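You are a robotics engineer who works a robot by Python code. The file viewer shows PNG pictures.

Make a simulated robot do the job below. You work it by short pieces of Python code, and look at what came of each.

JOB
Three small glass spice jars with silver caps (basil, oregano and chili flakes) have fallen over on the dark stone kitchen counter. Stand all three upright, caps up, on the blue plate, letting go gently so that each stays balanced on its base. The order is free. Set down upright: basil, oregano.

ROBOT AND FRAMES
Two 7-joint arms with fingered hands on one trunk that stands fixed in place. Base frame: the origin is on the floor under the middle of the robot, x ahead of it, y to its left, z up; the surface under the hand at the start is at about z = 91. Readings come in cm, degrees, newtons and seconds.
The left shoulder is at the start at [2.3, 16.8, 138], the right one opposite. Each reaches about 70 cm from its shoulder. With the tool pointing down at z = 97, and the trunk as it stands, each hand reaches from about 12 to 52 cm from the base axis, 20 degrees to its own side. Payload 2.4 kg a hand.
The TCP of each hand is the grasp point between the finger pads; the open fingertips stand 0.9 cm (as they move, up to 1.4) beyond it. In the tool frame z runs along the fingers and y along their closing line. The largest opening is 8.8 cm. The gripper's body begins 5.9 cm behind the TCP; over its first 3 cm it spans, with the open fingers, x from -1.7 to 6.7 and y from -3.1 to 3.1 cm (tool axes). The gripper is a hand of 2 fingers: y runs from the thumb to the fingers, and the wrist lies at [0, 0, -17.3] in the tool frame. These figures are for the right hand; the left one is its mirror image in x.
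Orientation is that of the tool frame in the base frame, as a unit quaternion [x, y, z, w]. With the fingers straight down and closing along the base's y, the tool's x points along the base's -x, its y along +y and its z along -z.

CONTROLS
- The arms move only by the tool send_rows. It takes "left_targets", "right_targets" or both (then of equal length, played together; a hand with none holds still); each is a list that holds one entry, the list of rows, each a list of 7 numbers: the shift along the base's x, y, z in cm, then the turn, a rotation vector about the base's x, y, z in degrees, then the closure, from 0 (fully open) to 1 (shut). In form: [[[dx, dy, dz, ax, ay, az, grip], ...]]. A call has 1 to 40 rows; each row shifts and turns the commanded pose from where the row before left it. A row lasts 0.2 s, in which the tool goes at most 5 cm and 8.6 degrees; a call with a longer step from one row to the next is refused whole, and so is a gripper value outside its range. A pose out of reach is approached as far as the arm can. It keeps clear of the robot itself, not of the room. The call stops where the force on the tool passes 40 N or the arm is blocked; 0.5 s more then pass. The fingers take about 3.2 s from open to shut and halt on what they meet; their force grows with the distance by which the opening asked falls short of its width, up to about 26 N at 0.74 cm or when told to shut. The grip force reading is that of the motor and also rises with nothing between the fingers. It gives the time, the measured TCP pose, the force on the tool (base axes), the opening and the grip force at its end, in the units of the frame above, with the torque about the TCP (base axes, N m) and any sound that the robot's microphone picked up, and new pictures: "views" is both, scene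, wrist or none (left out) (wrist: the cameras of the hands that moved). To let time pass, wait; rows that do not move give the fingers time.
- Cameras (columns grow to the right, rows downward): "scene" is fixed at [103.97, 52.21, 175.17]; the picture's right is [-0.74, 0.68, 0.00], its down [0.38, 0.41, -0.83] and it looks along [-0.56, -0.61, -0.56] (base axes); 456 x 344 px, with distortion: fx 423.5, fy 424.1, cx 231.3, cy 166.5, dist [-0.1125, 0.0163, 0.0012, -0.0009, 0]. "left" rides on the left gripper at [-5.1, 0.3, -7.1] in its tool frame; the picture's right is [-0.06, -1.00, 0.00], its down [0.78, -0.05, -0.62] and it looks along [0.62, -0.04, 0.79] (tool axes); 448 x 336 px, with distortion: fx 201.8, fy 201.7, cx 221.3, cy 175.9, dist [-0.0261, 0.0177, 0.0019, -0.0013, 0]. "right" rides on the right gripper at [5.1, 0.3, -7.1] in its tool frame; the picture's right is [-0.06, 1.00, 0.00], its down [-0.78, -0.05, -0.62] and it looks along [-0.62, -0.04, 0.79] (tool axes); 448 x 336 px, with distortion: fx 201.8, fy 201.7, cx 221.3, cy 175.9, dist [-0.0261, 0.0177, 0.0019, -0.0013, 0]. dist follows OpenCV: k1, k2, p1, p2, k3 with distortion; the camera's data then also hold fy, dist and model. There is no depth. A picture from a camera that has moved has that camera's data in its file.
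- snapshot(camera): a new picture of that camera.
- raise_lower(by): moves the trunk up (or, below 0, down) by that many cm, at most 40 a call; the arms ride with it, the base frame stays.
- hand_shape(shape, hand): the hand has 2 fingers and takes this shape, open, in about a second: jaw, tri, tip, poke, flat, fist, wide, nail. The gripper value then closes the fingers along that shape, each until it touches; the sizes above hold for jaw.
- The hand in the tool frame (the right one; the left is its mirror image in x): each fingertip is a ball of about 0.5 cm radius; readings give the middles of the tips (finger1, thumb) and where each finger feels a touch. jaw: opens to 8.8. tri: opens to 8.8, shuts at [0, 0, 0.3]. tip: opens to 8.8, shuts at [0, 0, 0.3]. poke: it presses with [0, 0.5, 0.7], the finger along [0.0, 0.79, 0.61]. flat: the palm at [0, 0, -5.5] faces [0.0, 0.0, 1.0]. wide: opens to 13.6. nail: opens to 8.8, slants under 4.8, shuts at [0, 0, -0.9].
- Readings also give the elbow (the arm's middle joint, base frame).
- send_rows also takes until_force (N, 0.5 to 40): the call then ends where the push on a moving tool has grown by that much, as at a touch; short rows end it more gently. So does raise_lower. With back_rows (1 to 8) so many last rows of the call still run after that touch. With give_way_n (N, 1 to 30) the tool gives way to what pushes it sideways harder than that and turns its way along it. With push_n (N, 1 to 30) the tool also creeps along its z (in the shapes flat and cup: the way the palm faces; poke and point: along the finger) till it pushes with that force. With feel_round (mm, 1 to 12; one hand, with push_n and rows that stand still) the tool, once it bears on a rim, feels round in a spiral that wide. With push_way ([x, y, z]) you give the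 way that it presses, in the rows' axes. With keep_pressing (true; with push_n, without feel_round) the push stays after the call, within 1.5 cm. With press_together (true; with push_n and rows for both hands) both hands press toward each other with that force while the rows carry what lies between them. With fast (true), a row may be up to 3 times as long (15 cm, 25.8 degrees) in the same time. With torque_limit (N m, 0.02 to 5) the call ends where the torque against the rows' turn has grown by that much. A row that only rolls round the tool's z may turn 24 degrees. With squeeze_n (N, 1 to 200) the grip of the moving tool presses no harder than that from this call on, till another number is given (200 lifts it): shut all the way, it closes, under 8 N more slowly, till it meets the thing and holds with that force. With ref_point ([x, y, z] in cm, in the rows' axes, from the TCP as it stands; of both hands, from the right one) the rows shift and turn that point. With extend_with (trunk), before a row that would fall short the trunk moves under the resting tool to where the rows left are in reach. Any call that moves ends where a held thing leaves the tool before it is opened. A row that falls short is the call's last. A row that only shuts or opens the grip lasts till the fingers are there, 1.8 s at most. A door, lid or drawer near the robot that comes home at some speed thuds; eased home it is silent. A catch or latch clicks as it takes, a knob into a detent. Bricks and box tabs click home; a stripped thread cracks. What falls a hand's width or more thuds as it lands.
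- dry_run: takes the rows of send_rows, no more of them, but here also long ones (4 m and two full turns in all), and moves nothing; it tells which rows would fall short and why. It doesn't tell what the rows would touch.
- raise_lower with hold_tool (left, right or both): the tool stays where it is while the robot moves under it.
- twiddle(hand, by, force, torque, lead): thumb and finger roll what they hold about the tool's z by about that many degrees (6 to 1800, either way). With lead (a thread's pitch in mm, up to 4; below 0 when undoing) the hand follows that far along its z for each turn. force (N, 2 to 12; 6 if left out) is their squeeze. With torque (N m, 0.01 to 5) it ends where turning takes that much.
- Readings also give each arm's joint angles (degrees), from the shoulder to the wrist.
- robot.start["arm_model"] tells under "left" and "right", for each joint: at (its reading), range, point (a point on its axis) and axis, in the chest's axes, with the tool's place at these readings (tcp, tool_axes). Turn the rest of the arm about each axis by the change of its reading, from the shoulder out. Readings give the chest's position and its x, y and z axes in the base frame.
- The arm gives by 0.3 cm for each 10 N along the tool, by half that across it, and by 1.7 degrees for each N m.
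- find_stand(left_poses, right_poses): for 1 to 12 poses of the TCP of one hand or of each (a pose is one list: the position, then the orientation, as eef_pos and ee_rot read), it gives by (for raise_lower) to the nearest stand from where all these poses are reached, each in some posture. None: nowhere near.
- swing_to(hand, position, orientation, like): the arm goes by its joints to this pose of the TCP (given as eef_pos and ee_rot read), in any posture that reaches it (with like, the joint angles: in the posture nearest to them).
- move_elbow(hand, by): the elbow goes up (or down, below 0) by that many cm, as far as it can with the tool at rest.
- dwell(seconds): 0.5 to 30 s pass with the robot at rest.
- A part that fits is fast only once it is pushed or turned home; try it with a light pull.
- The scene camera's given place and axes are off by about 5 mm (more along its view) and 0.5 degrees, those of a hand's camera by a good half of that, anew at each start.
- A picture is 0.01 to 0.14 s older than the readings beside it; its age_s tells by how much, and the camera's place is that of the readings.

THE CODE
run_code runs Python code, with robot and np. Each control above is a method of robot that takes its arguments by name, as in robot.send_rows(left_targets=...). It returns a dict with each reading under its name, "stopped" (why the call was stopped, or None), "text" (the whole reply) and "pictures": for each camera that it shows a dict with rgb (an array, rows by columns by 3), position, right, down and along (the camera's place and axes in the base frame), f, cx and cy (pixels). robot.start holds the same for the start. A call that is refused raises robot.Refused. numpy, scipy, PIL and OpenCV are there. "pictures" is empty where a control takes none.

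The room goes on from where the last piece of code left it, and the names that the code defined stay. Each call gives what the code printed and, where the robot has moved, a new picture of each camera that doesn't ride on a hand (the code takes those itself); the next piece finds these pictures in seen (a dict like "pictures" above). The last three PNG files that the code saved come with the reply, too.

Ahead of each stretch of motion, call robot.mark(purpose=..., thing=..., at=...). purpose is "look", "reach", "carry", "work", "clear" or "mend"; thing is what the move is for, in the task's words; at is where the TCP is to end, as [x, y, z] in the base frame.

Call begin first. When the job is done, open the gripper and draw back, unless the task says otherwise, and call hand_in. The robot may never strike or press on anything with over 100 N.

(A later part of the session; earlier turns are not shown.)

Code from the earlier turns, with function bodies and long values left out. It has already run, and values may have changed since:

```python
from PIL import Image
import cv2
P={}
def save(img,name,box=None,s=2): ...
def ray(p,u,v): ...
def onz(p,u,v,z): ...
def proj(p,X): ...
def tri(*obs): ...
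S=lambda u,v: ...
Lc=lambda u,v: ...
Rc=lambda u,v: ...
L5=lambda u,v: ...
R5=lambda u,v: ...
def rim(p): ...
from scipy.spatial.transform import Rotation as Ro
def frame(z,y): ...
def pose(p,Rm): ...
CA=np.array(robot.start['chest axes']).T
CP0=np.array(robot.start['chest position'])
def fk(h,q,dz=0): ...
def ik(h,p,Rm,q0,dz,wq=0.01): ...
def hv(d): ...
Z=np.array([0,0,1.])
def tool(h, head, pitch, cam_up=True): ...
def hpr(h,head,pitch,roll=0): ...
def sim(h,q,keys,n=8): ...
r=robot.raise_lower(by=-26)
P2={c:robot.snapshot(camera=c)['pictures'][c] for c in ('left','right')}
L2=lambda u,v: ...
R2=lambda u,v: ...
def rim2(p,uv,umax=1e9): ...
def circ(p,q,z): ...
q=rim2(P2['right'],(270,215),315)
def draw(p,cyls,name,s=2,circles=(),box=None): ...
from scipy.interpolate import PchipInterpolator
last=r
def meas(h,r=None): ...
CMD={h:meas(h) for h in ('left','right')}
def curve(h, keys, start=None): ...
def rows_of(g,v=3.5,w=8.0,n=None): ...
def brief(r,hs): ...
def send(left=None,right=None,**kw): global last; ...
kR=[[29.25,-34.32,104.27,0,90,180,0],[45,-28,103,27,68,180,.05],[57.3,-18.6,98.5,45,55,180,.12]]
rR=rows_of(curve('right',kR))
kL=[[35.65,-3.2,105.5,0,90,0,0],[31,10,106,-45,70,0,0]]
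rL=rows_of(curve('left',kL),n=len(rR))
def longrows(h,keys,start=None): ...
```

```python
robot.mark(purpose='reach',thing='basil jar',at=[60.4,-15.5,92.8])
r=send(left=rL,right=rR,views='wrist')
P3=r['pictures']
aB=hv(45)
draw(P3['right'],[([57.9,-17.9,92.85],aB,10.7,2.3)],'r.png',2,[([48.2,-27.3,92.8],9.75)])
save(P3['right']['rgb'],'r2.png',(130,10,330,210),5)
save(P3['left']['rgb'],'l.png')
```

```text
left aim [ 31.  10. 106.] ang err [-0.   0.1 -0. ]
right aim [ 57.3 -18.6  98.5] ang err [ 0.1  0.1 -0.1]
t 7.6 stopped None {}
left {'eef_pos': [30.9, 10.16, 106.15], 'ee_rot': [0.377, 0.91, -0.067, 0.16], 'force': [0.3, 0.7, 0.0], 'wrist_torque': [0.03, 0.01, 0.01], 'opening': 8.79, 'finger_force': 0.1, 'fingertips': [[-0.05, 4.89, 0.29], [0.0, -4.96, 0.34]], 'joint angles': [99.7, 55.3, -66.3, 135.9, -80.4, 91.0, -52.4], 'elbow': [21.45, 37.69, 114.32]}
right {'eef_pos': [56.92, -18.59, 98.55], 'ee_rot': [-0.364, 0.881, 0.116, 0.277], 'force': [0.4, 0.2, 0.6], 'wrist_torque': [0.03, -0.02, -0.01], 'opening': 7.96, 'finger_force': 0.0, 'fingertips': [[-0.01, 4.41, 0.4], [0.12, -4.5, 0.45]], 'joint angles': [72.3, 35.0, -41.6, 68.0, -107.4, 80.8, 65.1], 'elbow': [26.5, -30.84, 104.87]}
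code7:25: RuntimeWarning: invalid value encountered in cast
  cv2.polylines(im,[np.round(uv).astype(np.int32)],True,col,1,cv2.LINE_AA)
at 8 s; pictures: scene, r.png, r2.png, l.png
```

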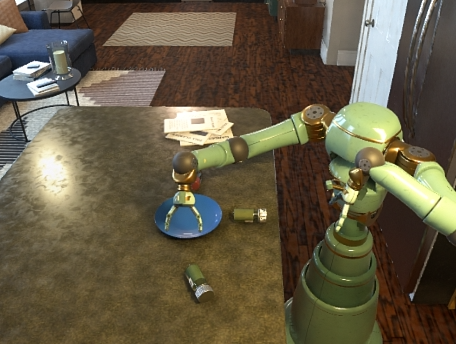

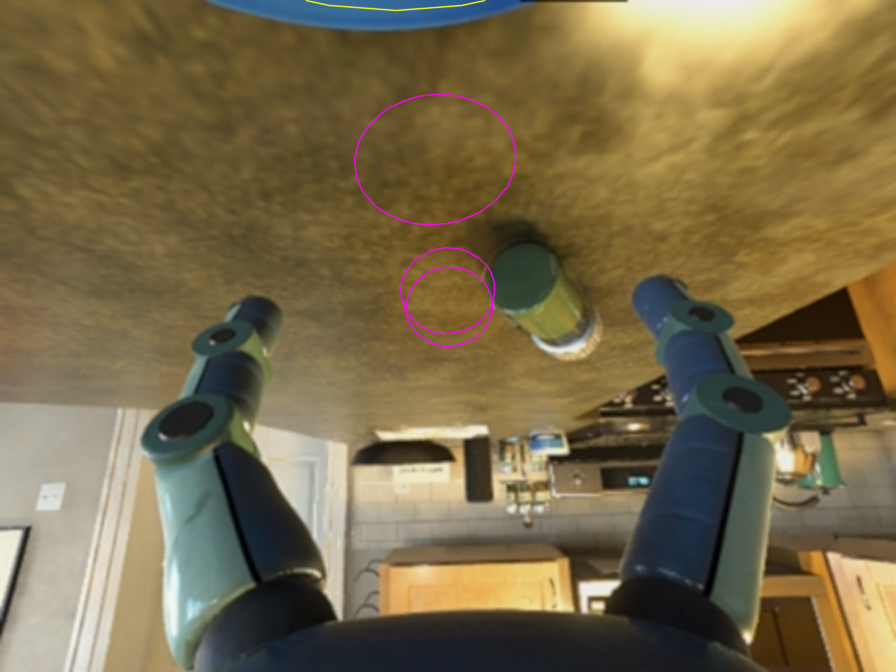

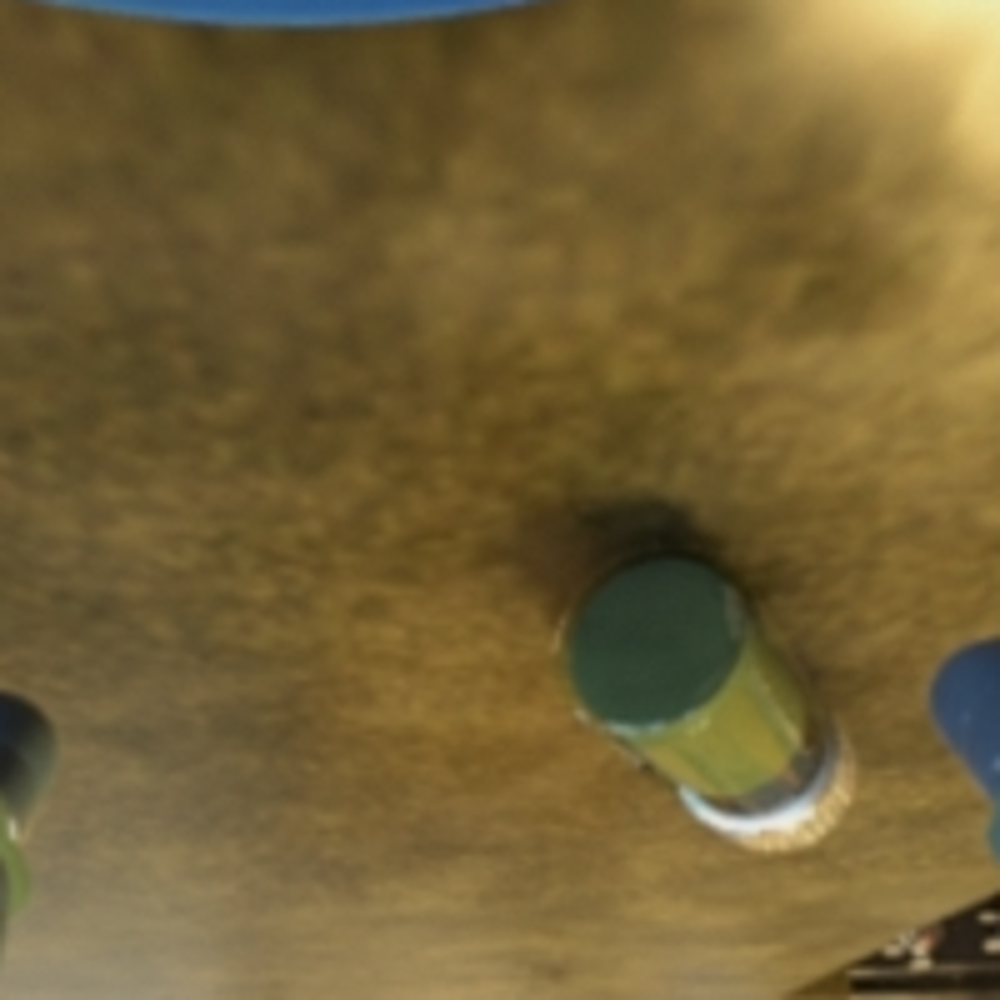

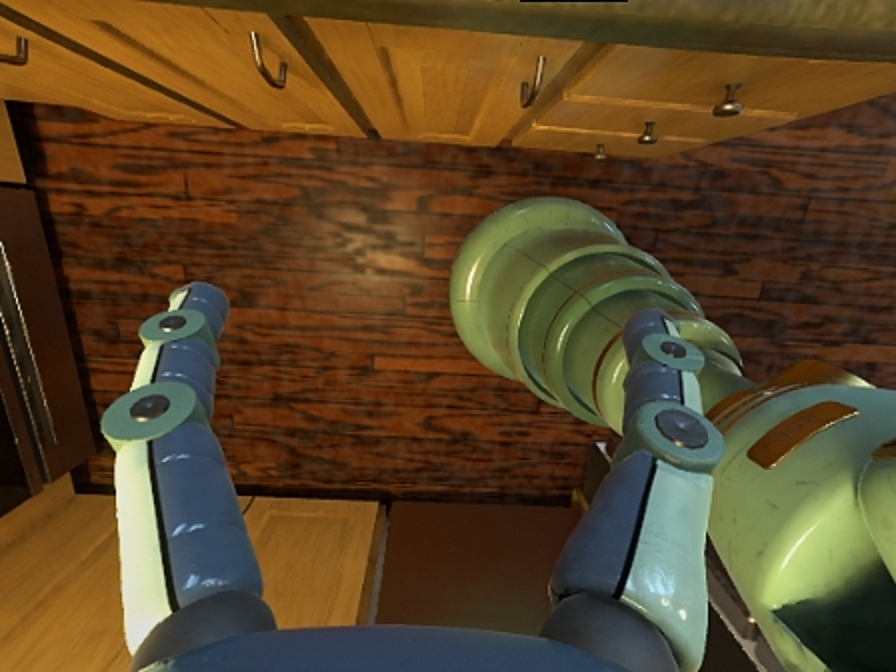

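```python
print(r['text'])
P4={c:robot.snapshot(camera=c)['pictures'][c] for c in ('scene','right')}
save(P4['scene']['rgb'],'s.png',(130,150,290,320),6)
save(P4['right']['rgb'],'r2.png',(130,10,330,210),5)
R4=lambda u,v:(P4['right'],130+(u+.5)/5-.5,10+(v+.5)/5-.5)
for z in (92.7,93,93.3): print(onz(*R4(655,642),z).round(2),onz(*R4(765,775),z).round(2))
```

```text
clock: 7.6
left_eef_pos: [30.9, 10.16, 106.15]
left_ee_rot: [0.377, 0.91, -0.067, 0.16]
left_force: [0.3, 0.7, 0.0]
left_wrist_torque: [0.03, 0.01, 0.01]
left_opening: 8.79
left_finger_force: 0.1
left_shape: jaw
left_fingertips: [[-0.05, 4.89, 0.29], [0.0, -4.96, 0.34]]
left_joint angles: [99.7, 55.3, -66.3, 135.9, -80.4, 91.0, -52.4]
left_elbow: [21.45, 37.69, 114.32]
right_eef_pos: [56.92, -18.59, 98.55]
right_ee_rot: [-0.364, 0.881, 0.116, 0.277]
right_force: [0.4, 0.2, 0.6]
right_wrist_torque: [0.03, -0.02, -0.01]
right_opening: 7.96
right_finger_force: 0.0
right_shape: jaw
right_fingertips: [[-0.01, 4.41, 0.4], [0.12, -4.5, 0.45]]
right_joint angles: [72.3, 35.0, -41.6, 68.0, -107.4, 80.8, 65.1]
right_elbow: [26.5, -30.84, 104.87]
left joints allow a turn about the tool's z of: [120.0, -220.0]
right joints allow a turn about the tool's z of: [110.0, -230.0]
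trunk travel left (down, up): [-34.8, 50.2]
chest position: [2.55, 0.06, 111.84]
chest axes: [[0.9958, 0.0, -0.0911], [0.0, 1.0, 0.0], [0.0911, 0.0, 0.9958]]
[61.12 -9.62 92.7 ] [63.96 -1.17 92.7 ]
[ 60.78 -10.11  93.  ] [63.52 -1.95 93.  ]
[ 60.44 -10.61  93.3 ] [63.08 -2.73 93.3 ]
at 8 s; pictures: s.png, r2.png
```

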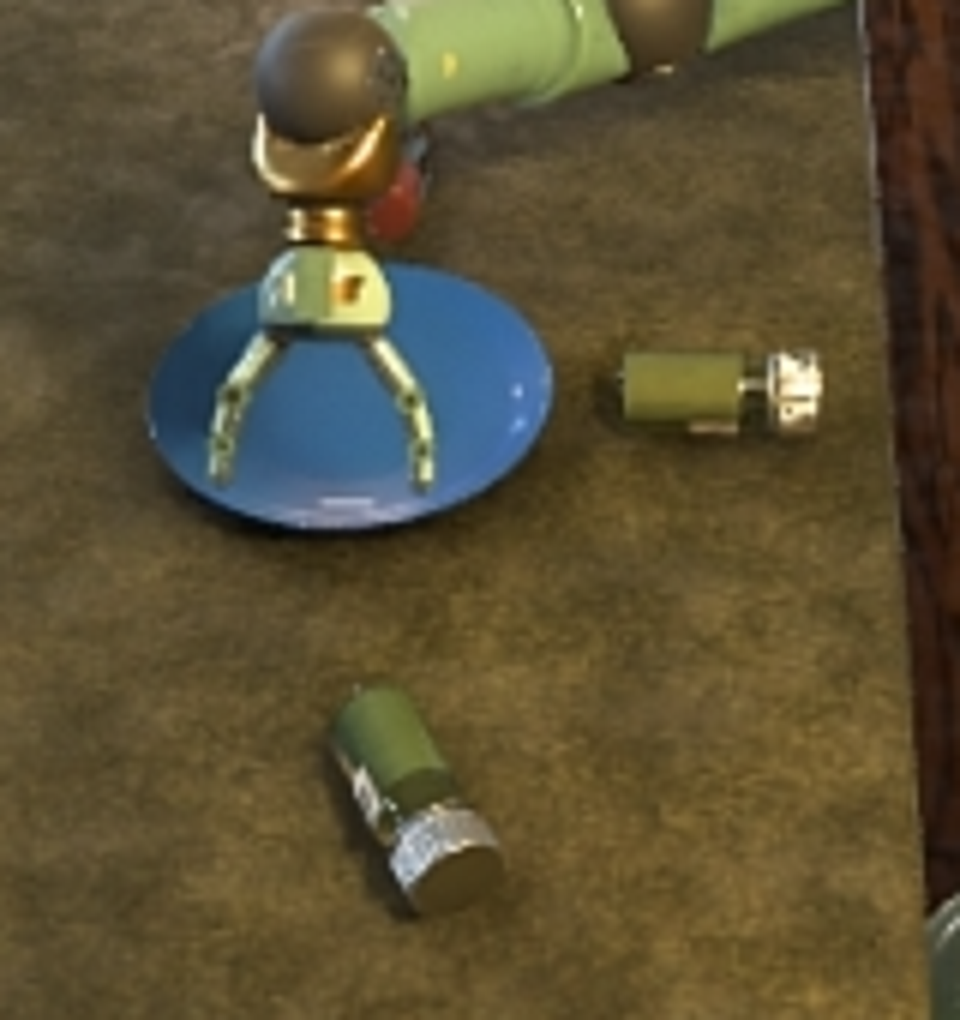

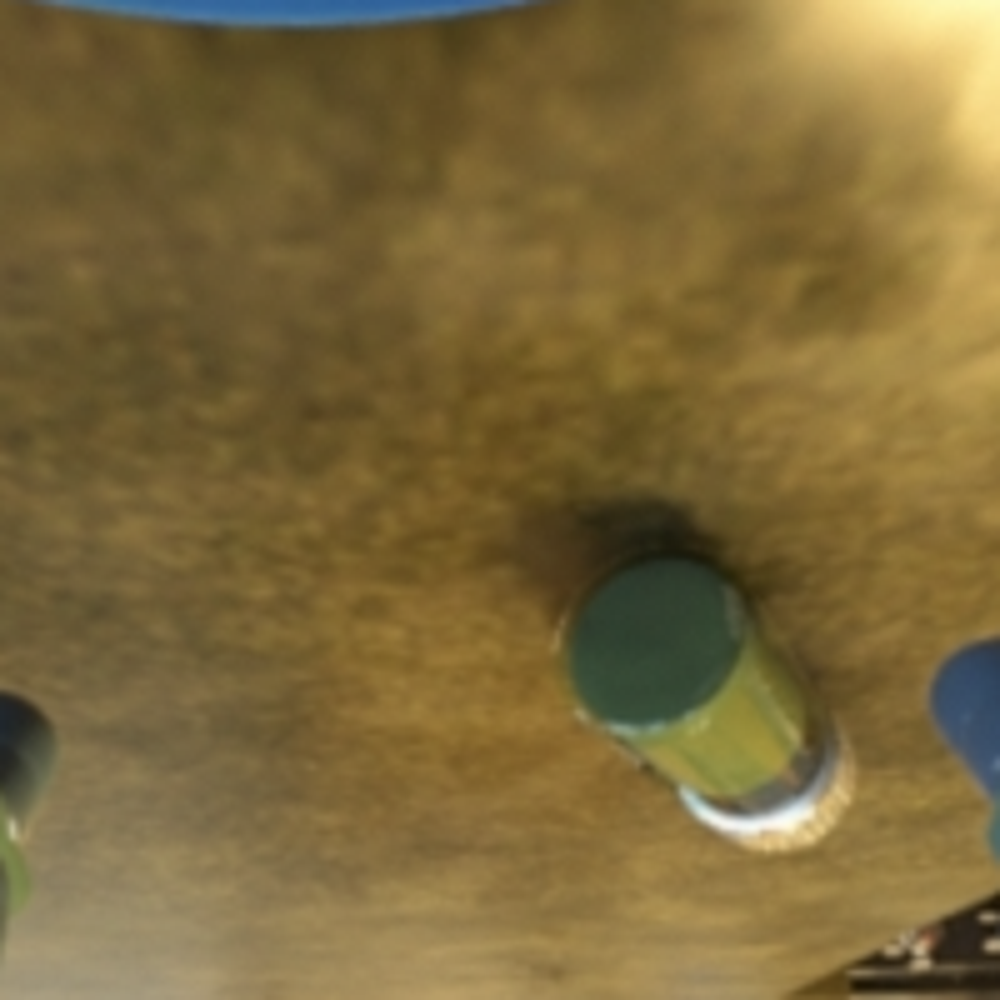

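```python
p,Rm=meas('right')
known=[(p+Rm@last['right_fingertips'][0],(424,478)),(p+Rm@last['right_fingertips'][1],(220,474)),([32.92,-43.33,92.85],(398,122)),([37.63,-38.26,92.8],(387,198)),([32.87,-12.21,92.8],(795,390)),([36.99,-16.12,92.8],(684,386)),([48.2,-27.3,92.8],(350,388))]
d=np.array([np.array(S(*uv)[1:])-proj(P['scene'],X)[0] for X,uv in known]);print(d.round(1))
SC=dict(P['scene']);SC['cx']+=d[:,0].mean();SC['cy']+=d[:,1].mean()
S6=lambda u,v:(SC,)+S(u,v)[1:]
print('base',tri(S6(372,720),R4(655,642)),'cap',tri(S6(447,862),R4(765,775)))
print([onz(*S6(*u),92.85).round(2) for u in [(372,720),(457,880)]])
def setchest(r):
    global CA,CP0
    CA=np.array(r['chest axes']).T; CP0=np.array(r['chest position'])
setchest(last)
qn=np.array(last['right_joint angles']);print(fk('right',qn)[0])
for q4 in (2,10,20,30,40):
    qq=qn.copy();qq[3]=q4;pts=fk('right',qq)[2];print(q4,np.linalg.norm(pts[5]-pts[1]).round(1),pts[1].round(1))
def tohpr(h,Rm,rollnear=0):
    z=Rm[:,2];hd=np.degrees(np.arctan2(z[1],z[0]));pt=np.degrees(np.arcsin(-z[2]))
    ro=np.degrees(Ro.from_matrix(tool(h,hd,pt).T@Rm).as_rotvec()[2]);ro=(ro-rollnear+180)%360-180+rollnear
    return [hd,pt,ro]
for hd,pt,ph in [(73,52,10),(73,52,15),(68,52,10),(65,52,10),(60,52,10),(60,52,5),(65,50,14)]:
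    Rg=Ro.from_rotvec(-hv(hd)*np.radians(ph)).as_matrix()@hpr('right',hd,pt,180)
    k=[61.7,-7.3,92.8]+tohpr('right',Rg,180)
    print(hd,pt,ph,np.round(k,1),(k[:3]-17.3*Rg[:,2]).round(1),robot.dry_run(right_targets=[longrows('right',[k])])['text'])
```

```text
[[ 2.5 -3.5]
 [ 1.6 -3.2]
 [ 1.  -4.4]
 [ 0.8 -4. ]
 [ 1.4 -4. ]
 [ 2.1 -4.5]
 [-0.4 -2.8]]
base (array([61.27, -9.56, 92.63]), [0.09, 0.09]) cap (array([63.84, -1.48, 92.8 ]), [0.05, 0.05])
[array([61.46, -9.45, 92.85]), array([64.19, -0.51, 92.85])]
[ 56.51961334 -18.30282888  98.74080383]
2 52.1 [  4.1 -16.5 111.8]
10 52.3 [  4.1 -16.5 111.8]
20 52.2 [  4.1 -16.5 111.8]
30 51.7 [  4.1 -16.5 111.8]
40 50.7 [  4.1 -16.5 111.8]
73 52 10 [ 61.7  -7.3  92.8  60.5  50.9 164. ] [ 56.3 -16.8 106.2] every row is in reach
right fingertips at the last pose, as now bent (base frame): [[57.5, -5.7, 91.7], [65.9, -8.3, 93.3]]
73 52 15 [ 61.7  -7.3  92.8  54.7  49.6 156.5] [ 55.2 -16.5 106. ] every row is in reach
right fingertips at the last pose, as now bent (base frame): [[57.6, -5.8, 91.4], [65.8, -8.3, 93.7]]
68 52 10 [ 61.7  -7.3  92.8  55.5  50.9 164. ] [ 55.5 -16.3 106.2] every row is in reach
right fingertips at the last pose, as now bent (base frame): [[57.6, -5.4, 91.7], [65.7, -8.7, 93.3]]
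65 52 10 [ 61.7  -7.3  92.8  52.5  50.9 164. ] [ 55.1 -16.  106.2] every row is in reach
right fingertips at the last pose, as now bent (base frame): [[57.7, -5.2, 91.7], [65.7, -8.9, 93.3]]
60 52 10 [ 61.7  -7.3  92.8  47.5  50.9 164. ] [ 54.3 -15.3 106.2] every row is in reach
right fingertips at the last pose, as now bent (base frame): [[57.9, -4.9, 91.7], [65.5, -9.2, 93.3]]
60 52 5 [ 61.7  -7.3  92.8  53.6  51.7 171.9] [ 55.3 -15.9 106.4] every row is in reach
right fingertips at the last pose, as now bent (base frame): [[57.8, -4.8, 92.1], [65.5, -9.3, 92.9]]
65 50 14 [ 61.7  -7.3  92.8  48.9  48.  158.8] [ 54.1 -16.  105.7] every row is in reach
right fingertips at the last pose, as now bent (base frame): [[57.8, -5.2, 91.4], [65.6, -8.9, 93.6]]
at 8 s; pictures: scene
```

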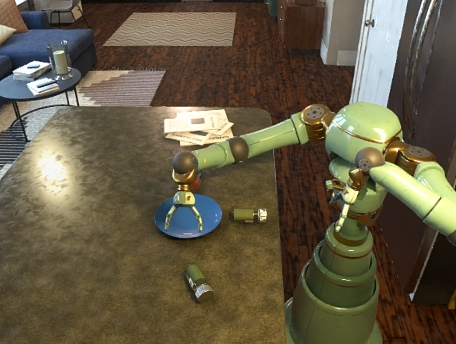

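```python
Rg=Ro.from_rotvec(-hv(64)*np.radians(8)).as_matrix()@hpr('right',64,51,180)
oB=tohpr('right',Rg,180);print(oB)
robot.mark(purpose='reach',thing='basil jar',at=[62.0,-7.0,92.8])
k1=[61.2,-9.7,96.2,*oB,.18]
r=send(right=rows_of(curve('right',[kR[-1],k1]),v=3),views='wrist')
P5=r['pictures']['right']
draw(P5,[([61.15,-9.8,92.8],hv(73),10.3,2.3)],'r.png',3,box=(70,0,400,280))
```

```text
[np.float64(54.24816125940464), np.float64(50.31644215352038), np.float64(167.41118096696627)]
right aim [61.2 -9.7 96.2] ang err [-0.3 -0.2 -0. ]
t 9.3 stopped None {}
right {'eef_pos': [61.21, -9.51, 96.2], 'ee_rot': [-0.519, 0.785, 0.118, 0.317], 'force': [0.6, -0.2, 0.5], 'wrist_torque': [-0.02, -0.02, -0.01], 'opening': 7.27, 'finger_force': 0.1, 'fingertips': [[-0.04, 4.19, 0.4], [-0.01, -4.11, 0.33]], 'joint angles': [77.7, 17.7, -45.1, 45.0, -106.0, 71.9, 37.4], 'elbow': [30.16, -23.22, 105.92]}
at 9 s; pictures: scene, r.png
```

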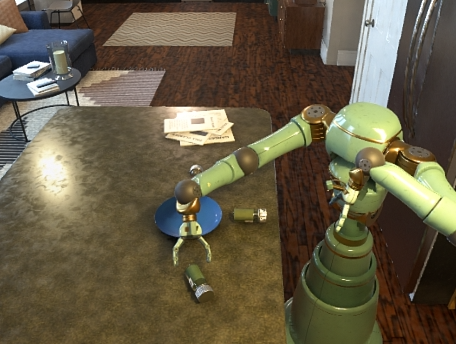

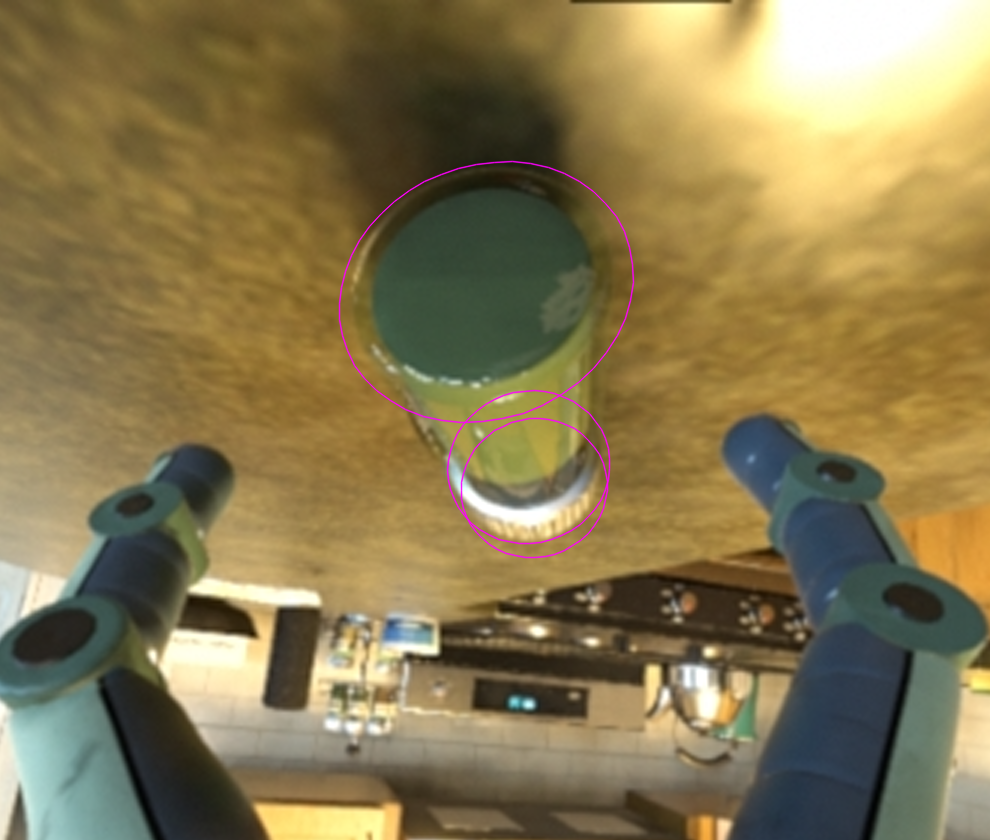

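```python
print(tri(R4(655,642),(P5,70+483.5/3-.5,285.5/3-.5),S6(372,720)))
k2=[62.1,-7.1,92.65,*oB,.24]
rows=rows_of(curve('right',[k1,k2]),v=1.6)+[[0,0,0,0,0,0,1.]]
r=send(right=rows,views='wrist',squeeze_n=14)
print(r['text'])
P6=r['pictures']['right'];save(P6['rgb'],'r.png')
```

```text
(array([61.25, -9.56, 92.63]), [0.07, 0.04, 0.11])
right aim [62.1  -7.1  92.65] ang err [-0.3 -0.1  0. ]
t 14.0 stopped None {'right_touch': [[0.01, 1.03, 0.34], [0.03, -2.78, -0.09]]}
right {'eef_pos': [61.91, -6.99, 92.61], 'ee_rot': [-0.519, 0.785, 0.118, 0.316], 'force': [0.2, 0.2, 0.1], 'wrist_torque': [-0.03, -0.02, -0.01], 'opening': 2.98, 'finger_force': 14.3, 'fingertips': [[0.02, 1.21, 0.37], [0.04, -3.16, 0.39]], 'touch': [[0.01, 1.03, 0.34], [0.03, -2.78, -0.09]], 'joint angles': [76.9, 11.8, -46.2, 36.1, -106.6, 66.3, 33.6], 'elbow': [30.32, -20.35, 105.21]}
clock: 14.0
left_eef_pos: [30.91, 10.13, 106.19]
left_ee_rot: [0.376, 0.91, -0.067, 0.161]
left_force: [-0.1, 0.1, -0.1]
left_wrist_torque: [0.0, 0.01, 0.0]
left_opening: 8.79
left_finger_force: 0.0
left_shape: jaw
left_fingertips: [[-0.05, 4.89, 0.29], [0.0, -4.96, 0.34]]
left_joint angles: [99.7, 55.3, -66.2, 136.0, -80.3, 91.1, -52.4]
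left_elbow: [21.45, 37.69, 114.32]
right_eef_pos: [61.91, -6.99, 92.61]
right_ee_rot: [-0.519, 0.785, 0.118, 0.316]
right_force: [0.2, 0.2, 0.1]
right_wrist_torque: [-0.03, -0.02, -0.01]
right_opening: 2.98
right_finger_force: 14.3
right_shape: jaw
right_fingertips: [[0.02, 1.21, 0.37], [0.04, -3.16, 0.39]]
right_touch: [[0.01, 1.03, 0.34], [0.03, -2.78, -0.09]]
right_joint angles: [76.9, 11.8, -46.2, 36.1, -106.6, 66.3, 33.6]
right_elbow: [30.32, -20.35, 105.21]
right joints allow a turn about the tool's z of: [140.0, -200.0]
trunk travel left (down, up): [-34.8, 50.2]
chest position: [2.72, -0.02, 112.01]
chest axes: [[0.9958, 0.0, -0.0915], [0.0, 1.0, -0.0005], [0.0915, 0.0005, 0.9958]]
at 14 s; pictures: scene, r.png
```

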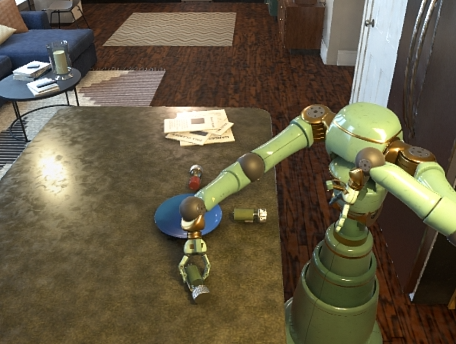

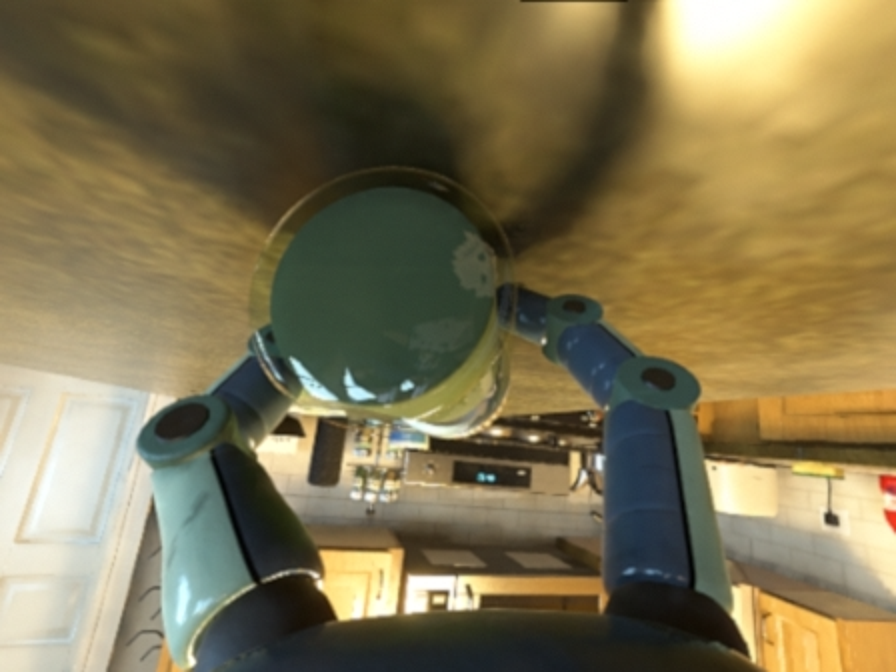

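```python
X2=lambda p,u,v:(p,(u+.5)/2-.5,(v+.5)/2-.5)
p,Rm=meas('right');mid=p+Rm@np.mean(last['right_touch'],0);print('mid',mid.round(2),P6['position'])
for uv in [(385,298),(450,378),(272,310),(497,285),(250,305),(516,280)]:
    o,d=ray(*X2(P6,*uv));print(uv,d.round(3),np.degrees(np.arctan2(d[1],d[0])).round(1))
print('content diam',np.linalg.norm(onz(P5,70+372/3,300/3,92.63)-onz(P5,70+594/3,272/3,92.63)))
save(seen['scene']['rgb'],'s.png',(130,150,290,320),6)
```

```text
mid [62.73 -7.32 92.63] [ 57.72 -14.39  95.  ]
(385, 298) [ 0.6    0.73  -0.328] 50.6
(450, 378) [ 0.473  0.867 -0.158] 61.4
(272, 310) [ 0.785  0.565 -0.254] 35.8
(497, 285) [ 0.36   0.85  -0.386] 67.0
(250, 305) [ 0.811  0.527 -0.254] 33.0
(516, 280) [ 0.316  0.861 -0.399] 69.8
content diam 3.760636293186294
at 14 s; pictures: s.png
```

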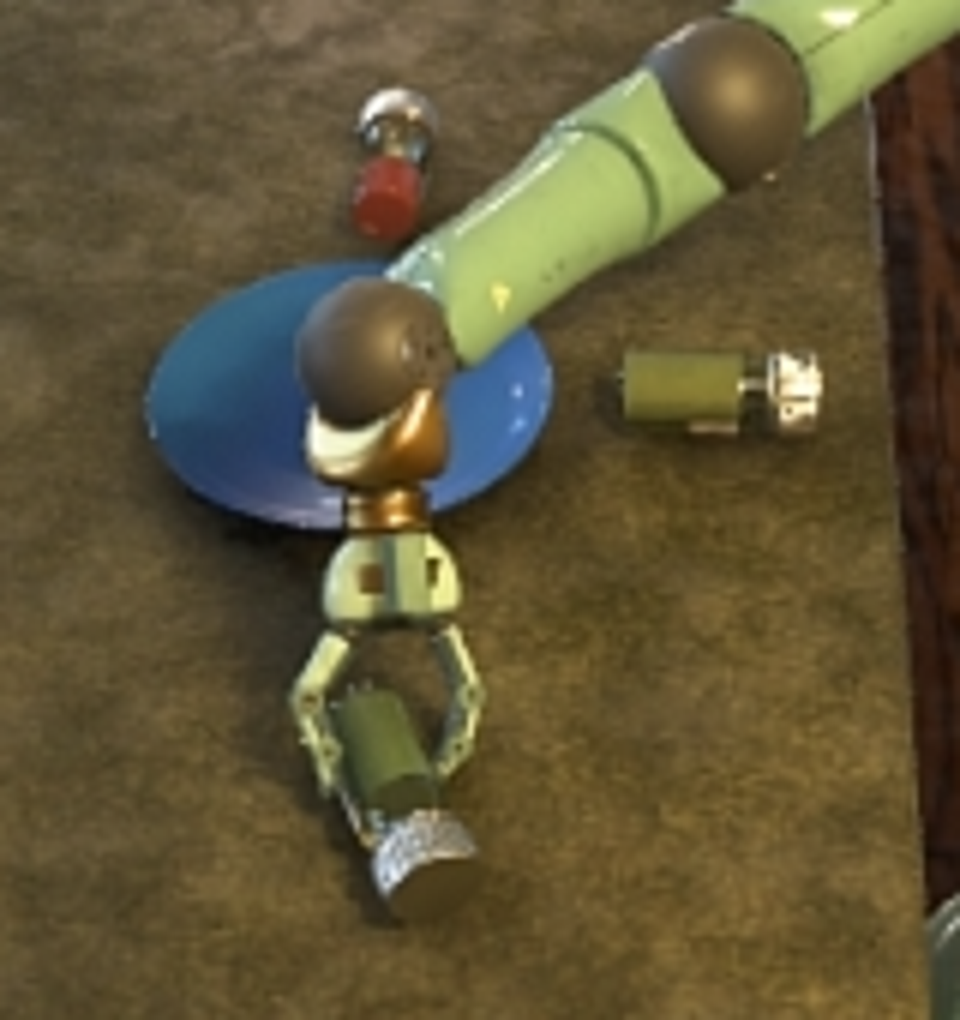

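```python
off=np.mean(last['right_touch'],0)
R3=hpr('right',86.5,51,180)
p3=np.array([49.5,-11.3,92.66])-R3@off
k2=[*CMD['right'][0],*oB,1.];k3=[*p3,86.5,51,180,1.]
km=(np.array(k2)+k3)/2;km[2]+=.15
rows=rows_of(curve('right',[k2,km,k3]),v=2.2,w=6)
print(k3,len(rows))
t=robot.dry_run(right_targets=[rows+longrows('right',[[49.4,-10,92.7,92,90,180],[49.4,-8.5,92.7,92,130,180]],start=(p3,R3))])['text'];print(t)
if t.startswith('every'):
    robot.mark(purpose='carry',thing='basil jar',at=[float(x) for x in p3.round(1)])
    r=send(right=rows,views='wrist')
    P7=r['pictures']['right'];save(P7['rgb'],'r.png')
```

```text
[np.float64(48.62277853755327), np.float64(-11.309586922063248), np.float64(92.76972965300311), 86.5, 51, 180, 1.0] 9
every row is in reach
right fingertips at the last pose, as now bent (base frame): [[48.0, -8.7, 92.4], [52.3, -8.5, 92.5]]
right aim [ 48.62 -11.31  92.77] ang err [0.  0.1 0.2]
t 16.9 stopped None {'right_touch': [[0.03, 0.96, 0.2], [0.02, -2.86, -0.04]]}
right {'eef_pos': [48.59, -11.37, 92.72], 'ee_rot': [-0.647, 0.686, 0.23, 0.242], 'force': [-0.1, 1.5, -0.9], 'wrist_torque': [0.0, 0.02, -0.01], 'opening': 2.98, 'finger_force': 13.8, 'fingertips': [[0.02, 1.21, 0.37], [0.04, -3.16, 0.39]], 'touch': [[0.03, 0.96, 0.2], [0.02, -2.86, -0.04]], 'joint angles': [60.4, 34.1, -40.6, 77.4, -91.7, 87.1, 33.0], 'elbow': [24.62, -30.42, 100.33]}
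at 17 s; pictures: scene, r.png
```

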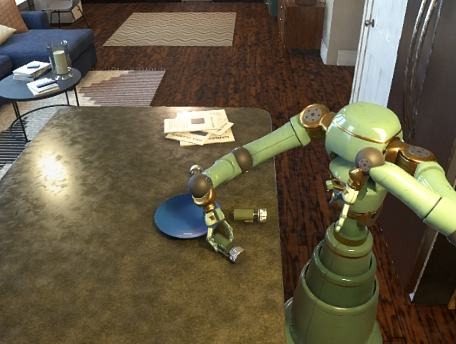

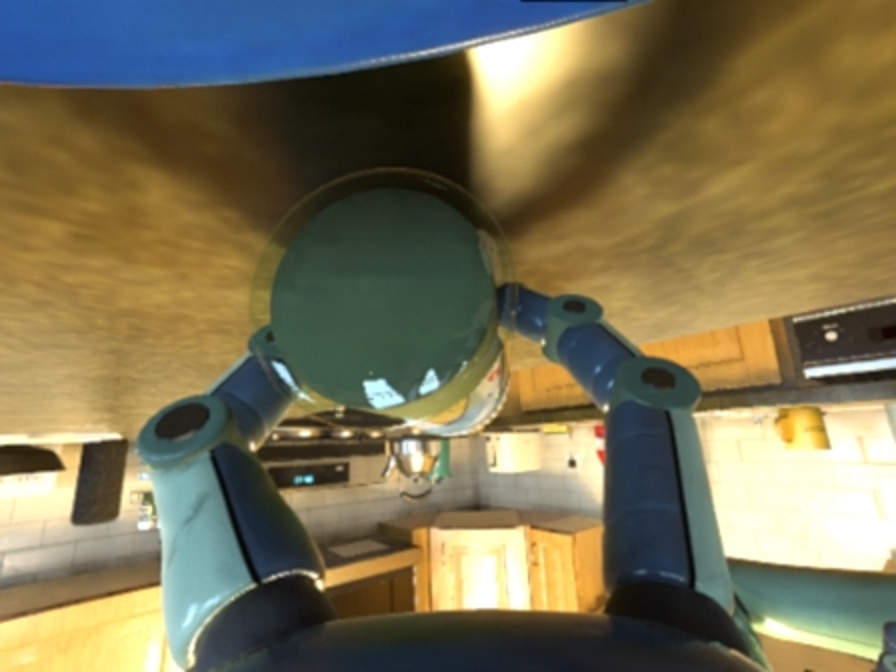

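```python
robot.mark(purpose='reach',thing='basil jar',at=[49.45,-8.4,92.7])
k3=[*CMD['right'][0],86.5,51,180,.22]
k4=[49.45,-8.4,92.75,92,130,180,.22]
rows=[[0,0,0,0,0,0,.22]]+rows_of(curve('right',[k3,[49.3,-9.9,92.9,90.5,90,180,.22],k4]))
r=send(right=rows,views='wrist')
P8=r['pictures']['right']
draw(P8,[([49.6,-13.9,92.63],hv(92),10.3,2.1)],'r.png',2)
```

```text
right aim [49.45 -8.4  92.75] ang err [-0.  -0.1  0.1]
t 21.4 stopped None {}
right {'eef_pos': [49.21, -8.4, 92.77], 'ee_rot': [0.676, -0.652, 0.247, 0.237], 'force': [0.6, 0.3, -0.4], 'wrist_torque': [0.01, 0.01, 0.0], 'opening': 6.9, 'finger_force': 0.1, 'fingertips': [[0.03, 4.05, 0.26], [0.05, -4.0, 0.24]], 'joint angles': [92.9, 2.4, -100.2, 55.2, -111.8, 111.0, 48.0], 'elbow': [31.19, -14.99, 110.11]}
at 21 s; pictures: scene, r.png
```

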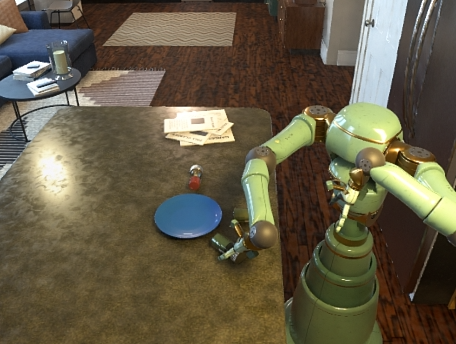

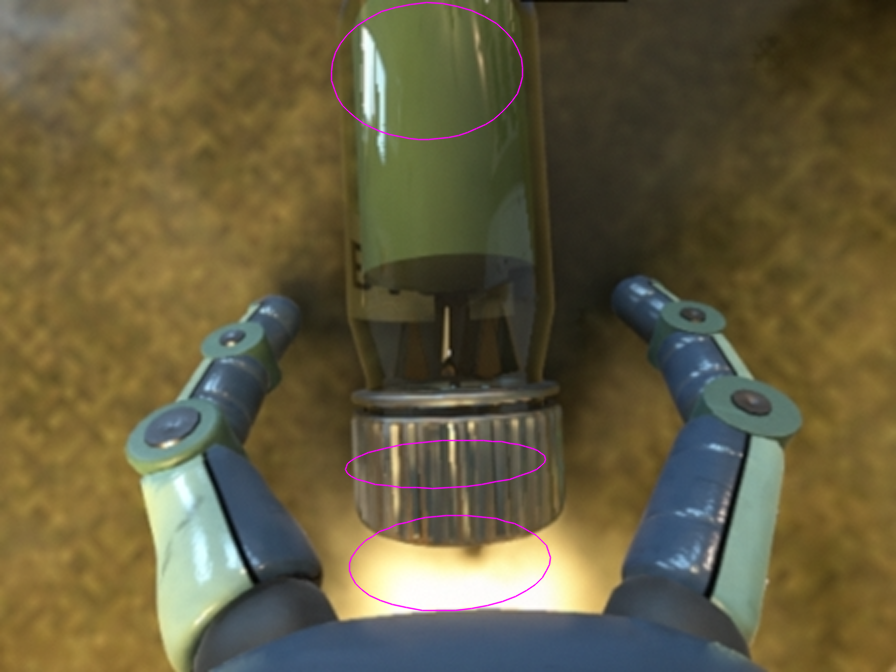

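```python
for n,(a,b) in dict(captop=[(357,517),(565,505)],caplow=[(352,420),(562,405)],shoulder=[(348,315),(555,300)],content=[(362,278),(535,268)],body=[(340,60),(540,50)]).items():
    A_,B_=onz(*X2(P8,*a),92.63),onz(*X2(P8,*b),92.63);print(n,((A_+B_)/2).round(2),np.linalg.norm(A_-B_).round(2))
print('captop top',onz(*X2(P8,462,546),94.75).round(2))
save(seen['scene']['rgb'],'s.png',(190,200,290,280),10)
draw(P2['left'],[([39.6,-18.6,92.65],hv(135),10.2,2.15)],'l.png',5,box=(270,20,440,160))
draw(P2['right'],[([39.3,-36.8,92.65],hv(225),10.2,2.15)],'r.png',6,box=(100,100,240,210))
```

```text
captop [49.   -4.46 92.63] 4.5
caplow [49.06 -6.58 92.63] 4.57
shoulder [49.15 -8.87 92.63] 4.55
content [49.2  -9.64 92.63] 3.81
body [ 49.33 -14.63  92.63] 4.53
captop top [48.97 -4.66 94.75]
at 21 s; pictures: s.png, l.png, r.png
```

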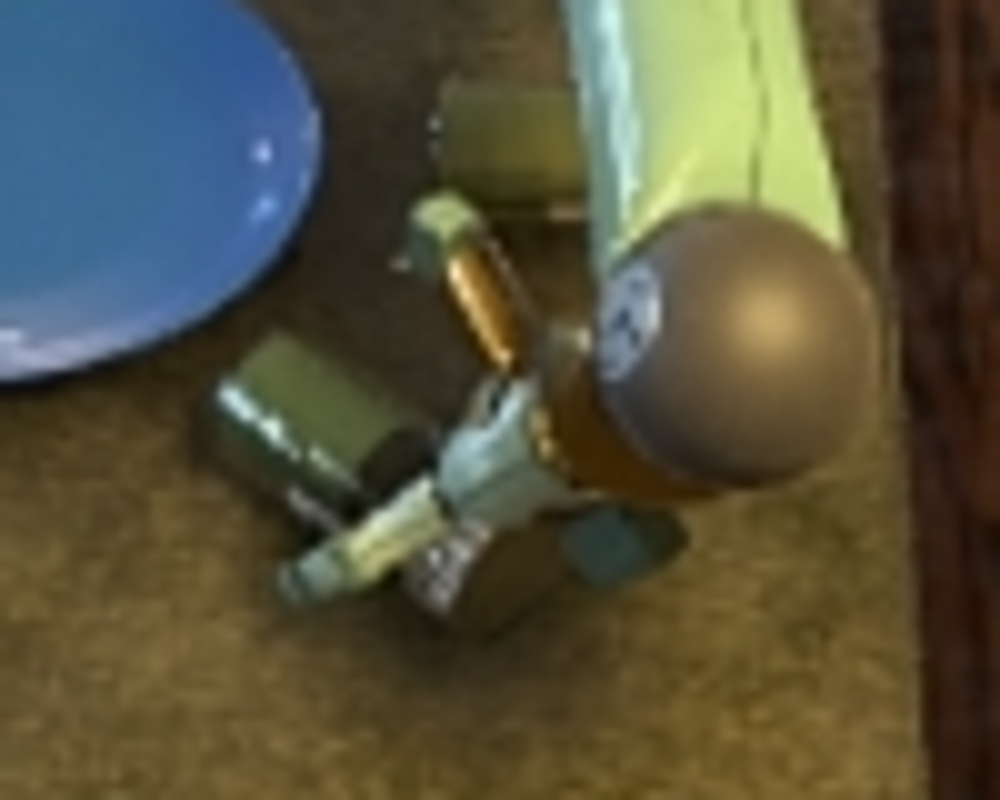

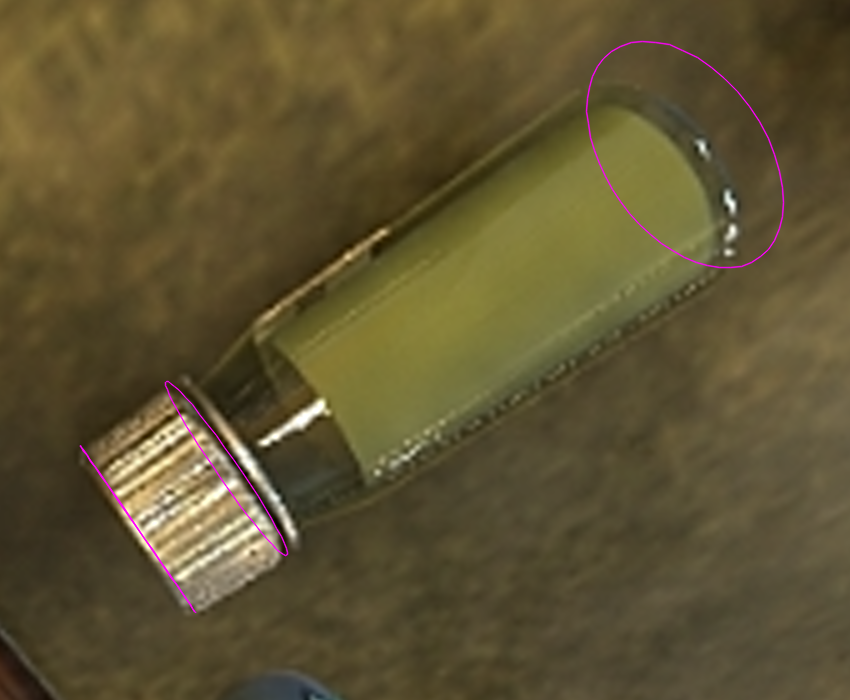

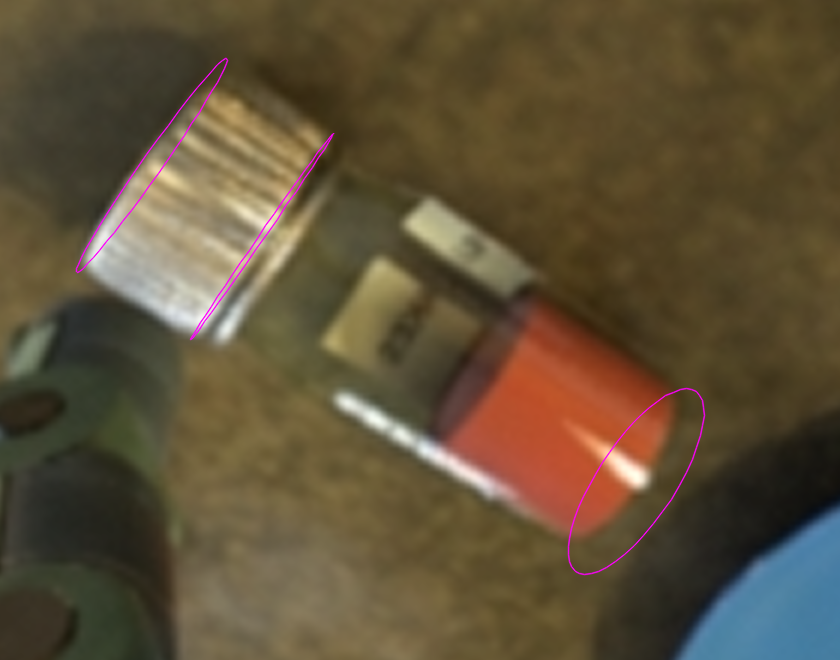

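```python
robot.mark(purpose='reach',thing='basil jar',at=[49.3,-9.45,92.9])
rows=[[0,-.5,.08,0,0,0,.28],[0,-.55,.07,0,0,0,.34],[0,0,0,0,0,0,.68]]
r=send(right=rows,views='wrist',squeeze_n=20)
P9=r['pictures']['right'];save(P9['rgb'],'r.png')
```

```text
right aim [49.45 -9.45 92.9 ] ang err [-0.  -0.1  0.1]
t 23.4 stopped None {'right_touch': [[0.09, 1.89, 0.3], [0.05, -1.8, 0.27]]}
right {'eef_pos': [49.28, -9.37, 92.71], 'ee_rot': [0.676, -0.652, 0.247, 0.237], 'force': [-0.1, 0.0, 0.3], 'wrist_torque': [0.0, 0.02, -0.05], 'opening': 3.17, 'finger_force': 8.1, 'fingertips': [[0.02, 2.07, 0.31], [-0.01, -2.1, 0.34]], 'touch': [[0.09, 1.89, 0.3], [0.05, -1.8, 0.27]], 'joint angles': [94.9, 4.1, -104.3, 57.2, -108.0, 108.7, 48.7], 'elbow': [31.51, -16.15, 111.05]}
at 23 s; pictures: scene, r.png
```

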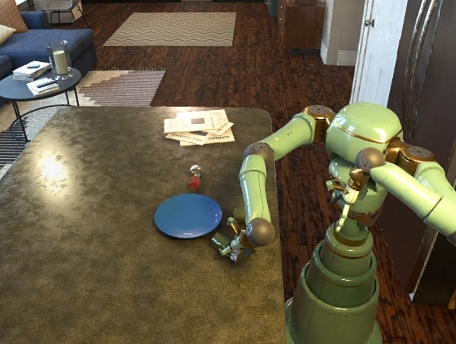

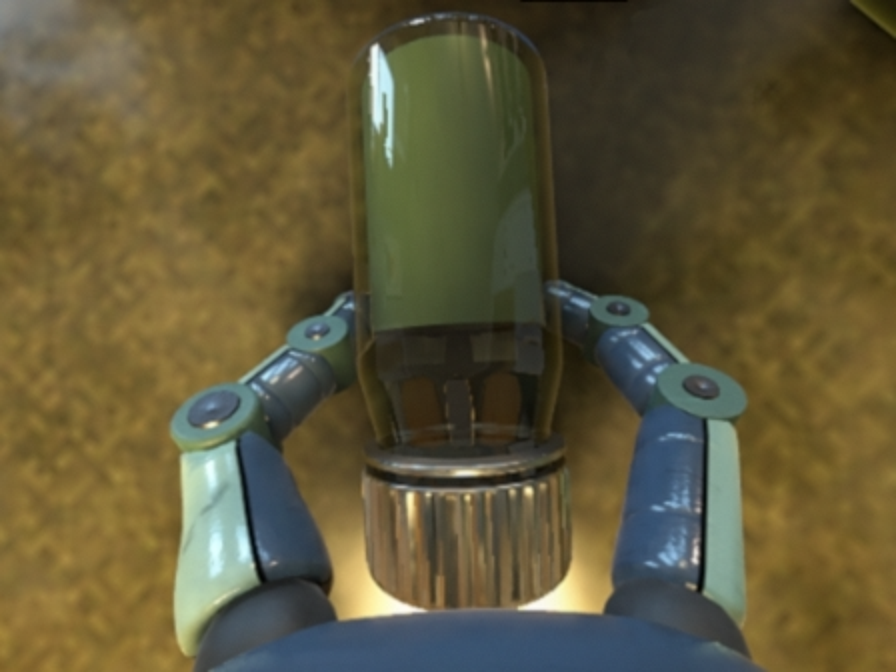

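```python
def ortho(p,z,c=(48.2,-27.3),w=11,n=440):
    g=np.linspace(w,-w,n);Y,X=np.meshgrid(g+c[1],g+c[0]);uv=proj(p,np.c_[X.ravel(),Y.ravel(),np.full(X.size,z)]).astype(np.float32)
    im=cv2.remap(np.ascontiguousarray(p['rgb']).astype(np.float32),uv[:,0].reshape(n,n),uv[:,1].reshape(n,n),cv2.INTER_CUBIC)
    im=cv2.GaussianBlur(im,(0,0),2);m=np.median(im[170:270,170:270].reshape(-1,3),0)
    return np.clip((im-m)*7+128,0,255).astype(np.uint8)
Image.fromarray(np.hstack([ortho(SC,91.4),ortho(P['right'],91.4),ortho(P2['right'],91.4)])).save('s.png')
for z in (92.8,93,93.2):
  for n,(a,b) in dict(captop=[(368,572),(570,560)],shoulder=[(358,375),(563,365)],body=[(350,90),(547,80)]).items():
    A_,B_=onz(*X2(P9,*a),z),onz(*X2(P9,*b),z);print(z,n,((A_+B_)/2).round(2),np.linalg.norm(A_-B_).round(2))
  print('base top',onz(*X2(P9,445,12),z+2).round(2))
```

```text
92.8 captop [48.92 -4.54 92.8 ] 4.3
92.8 shoulder [49.05 -8.7  92.8 ] 4.41
92.8 body [ 49.21 -15.04  92.8 ] 4.38
base top [ 49.2 -14.9  94.8]
93 captop [48.93 -4.64 93.  ] 4.2
93 shoulder [49.05 -8.71 93.  ] 4.31
93 body [ 49.21 -14.9   93.  ] 4.28
base top [ 49.2  -14.72  95.  ]
93.2 captop [48.93 -4.74 93.2 ] 4.1
93.2 shoulder [49.05 -8.71 93.2 ] 4.21
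93.2 body [ 49.21 -14.75  93.2 ] 4.18
base top [ 49.19 -14.54  95.2 ]
at 23 s; pictures: s.png
```

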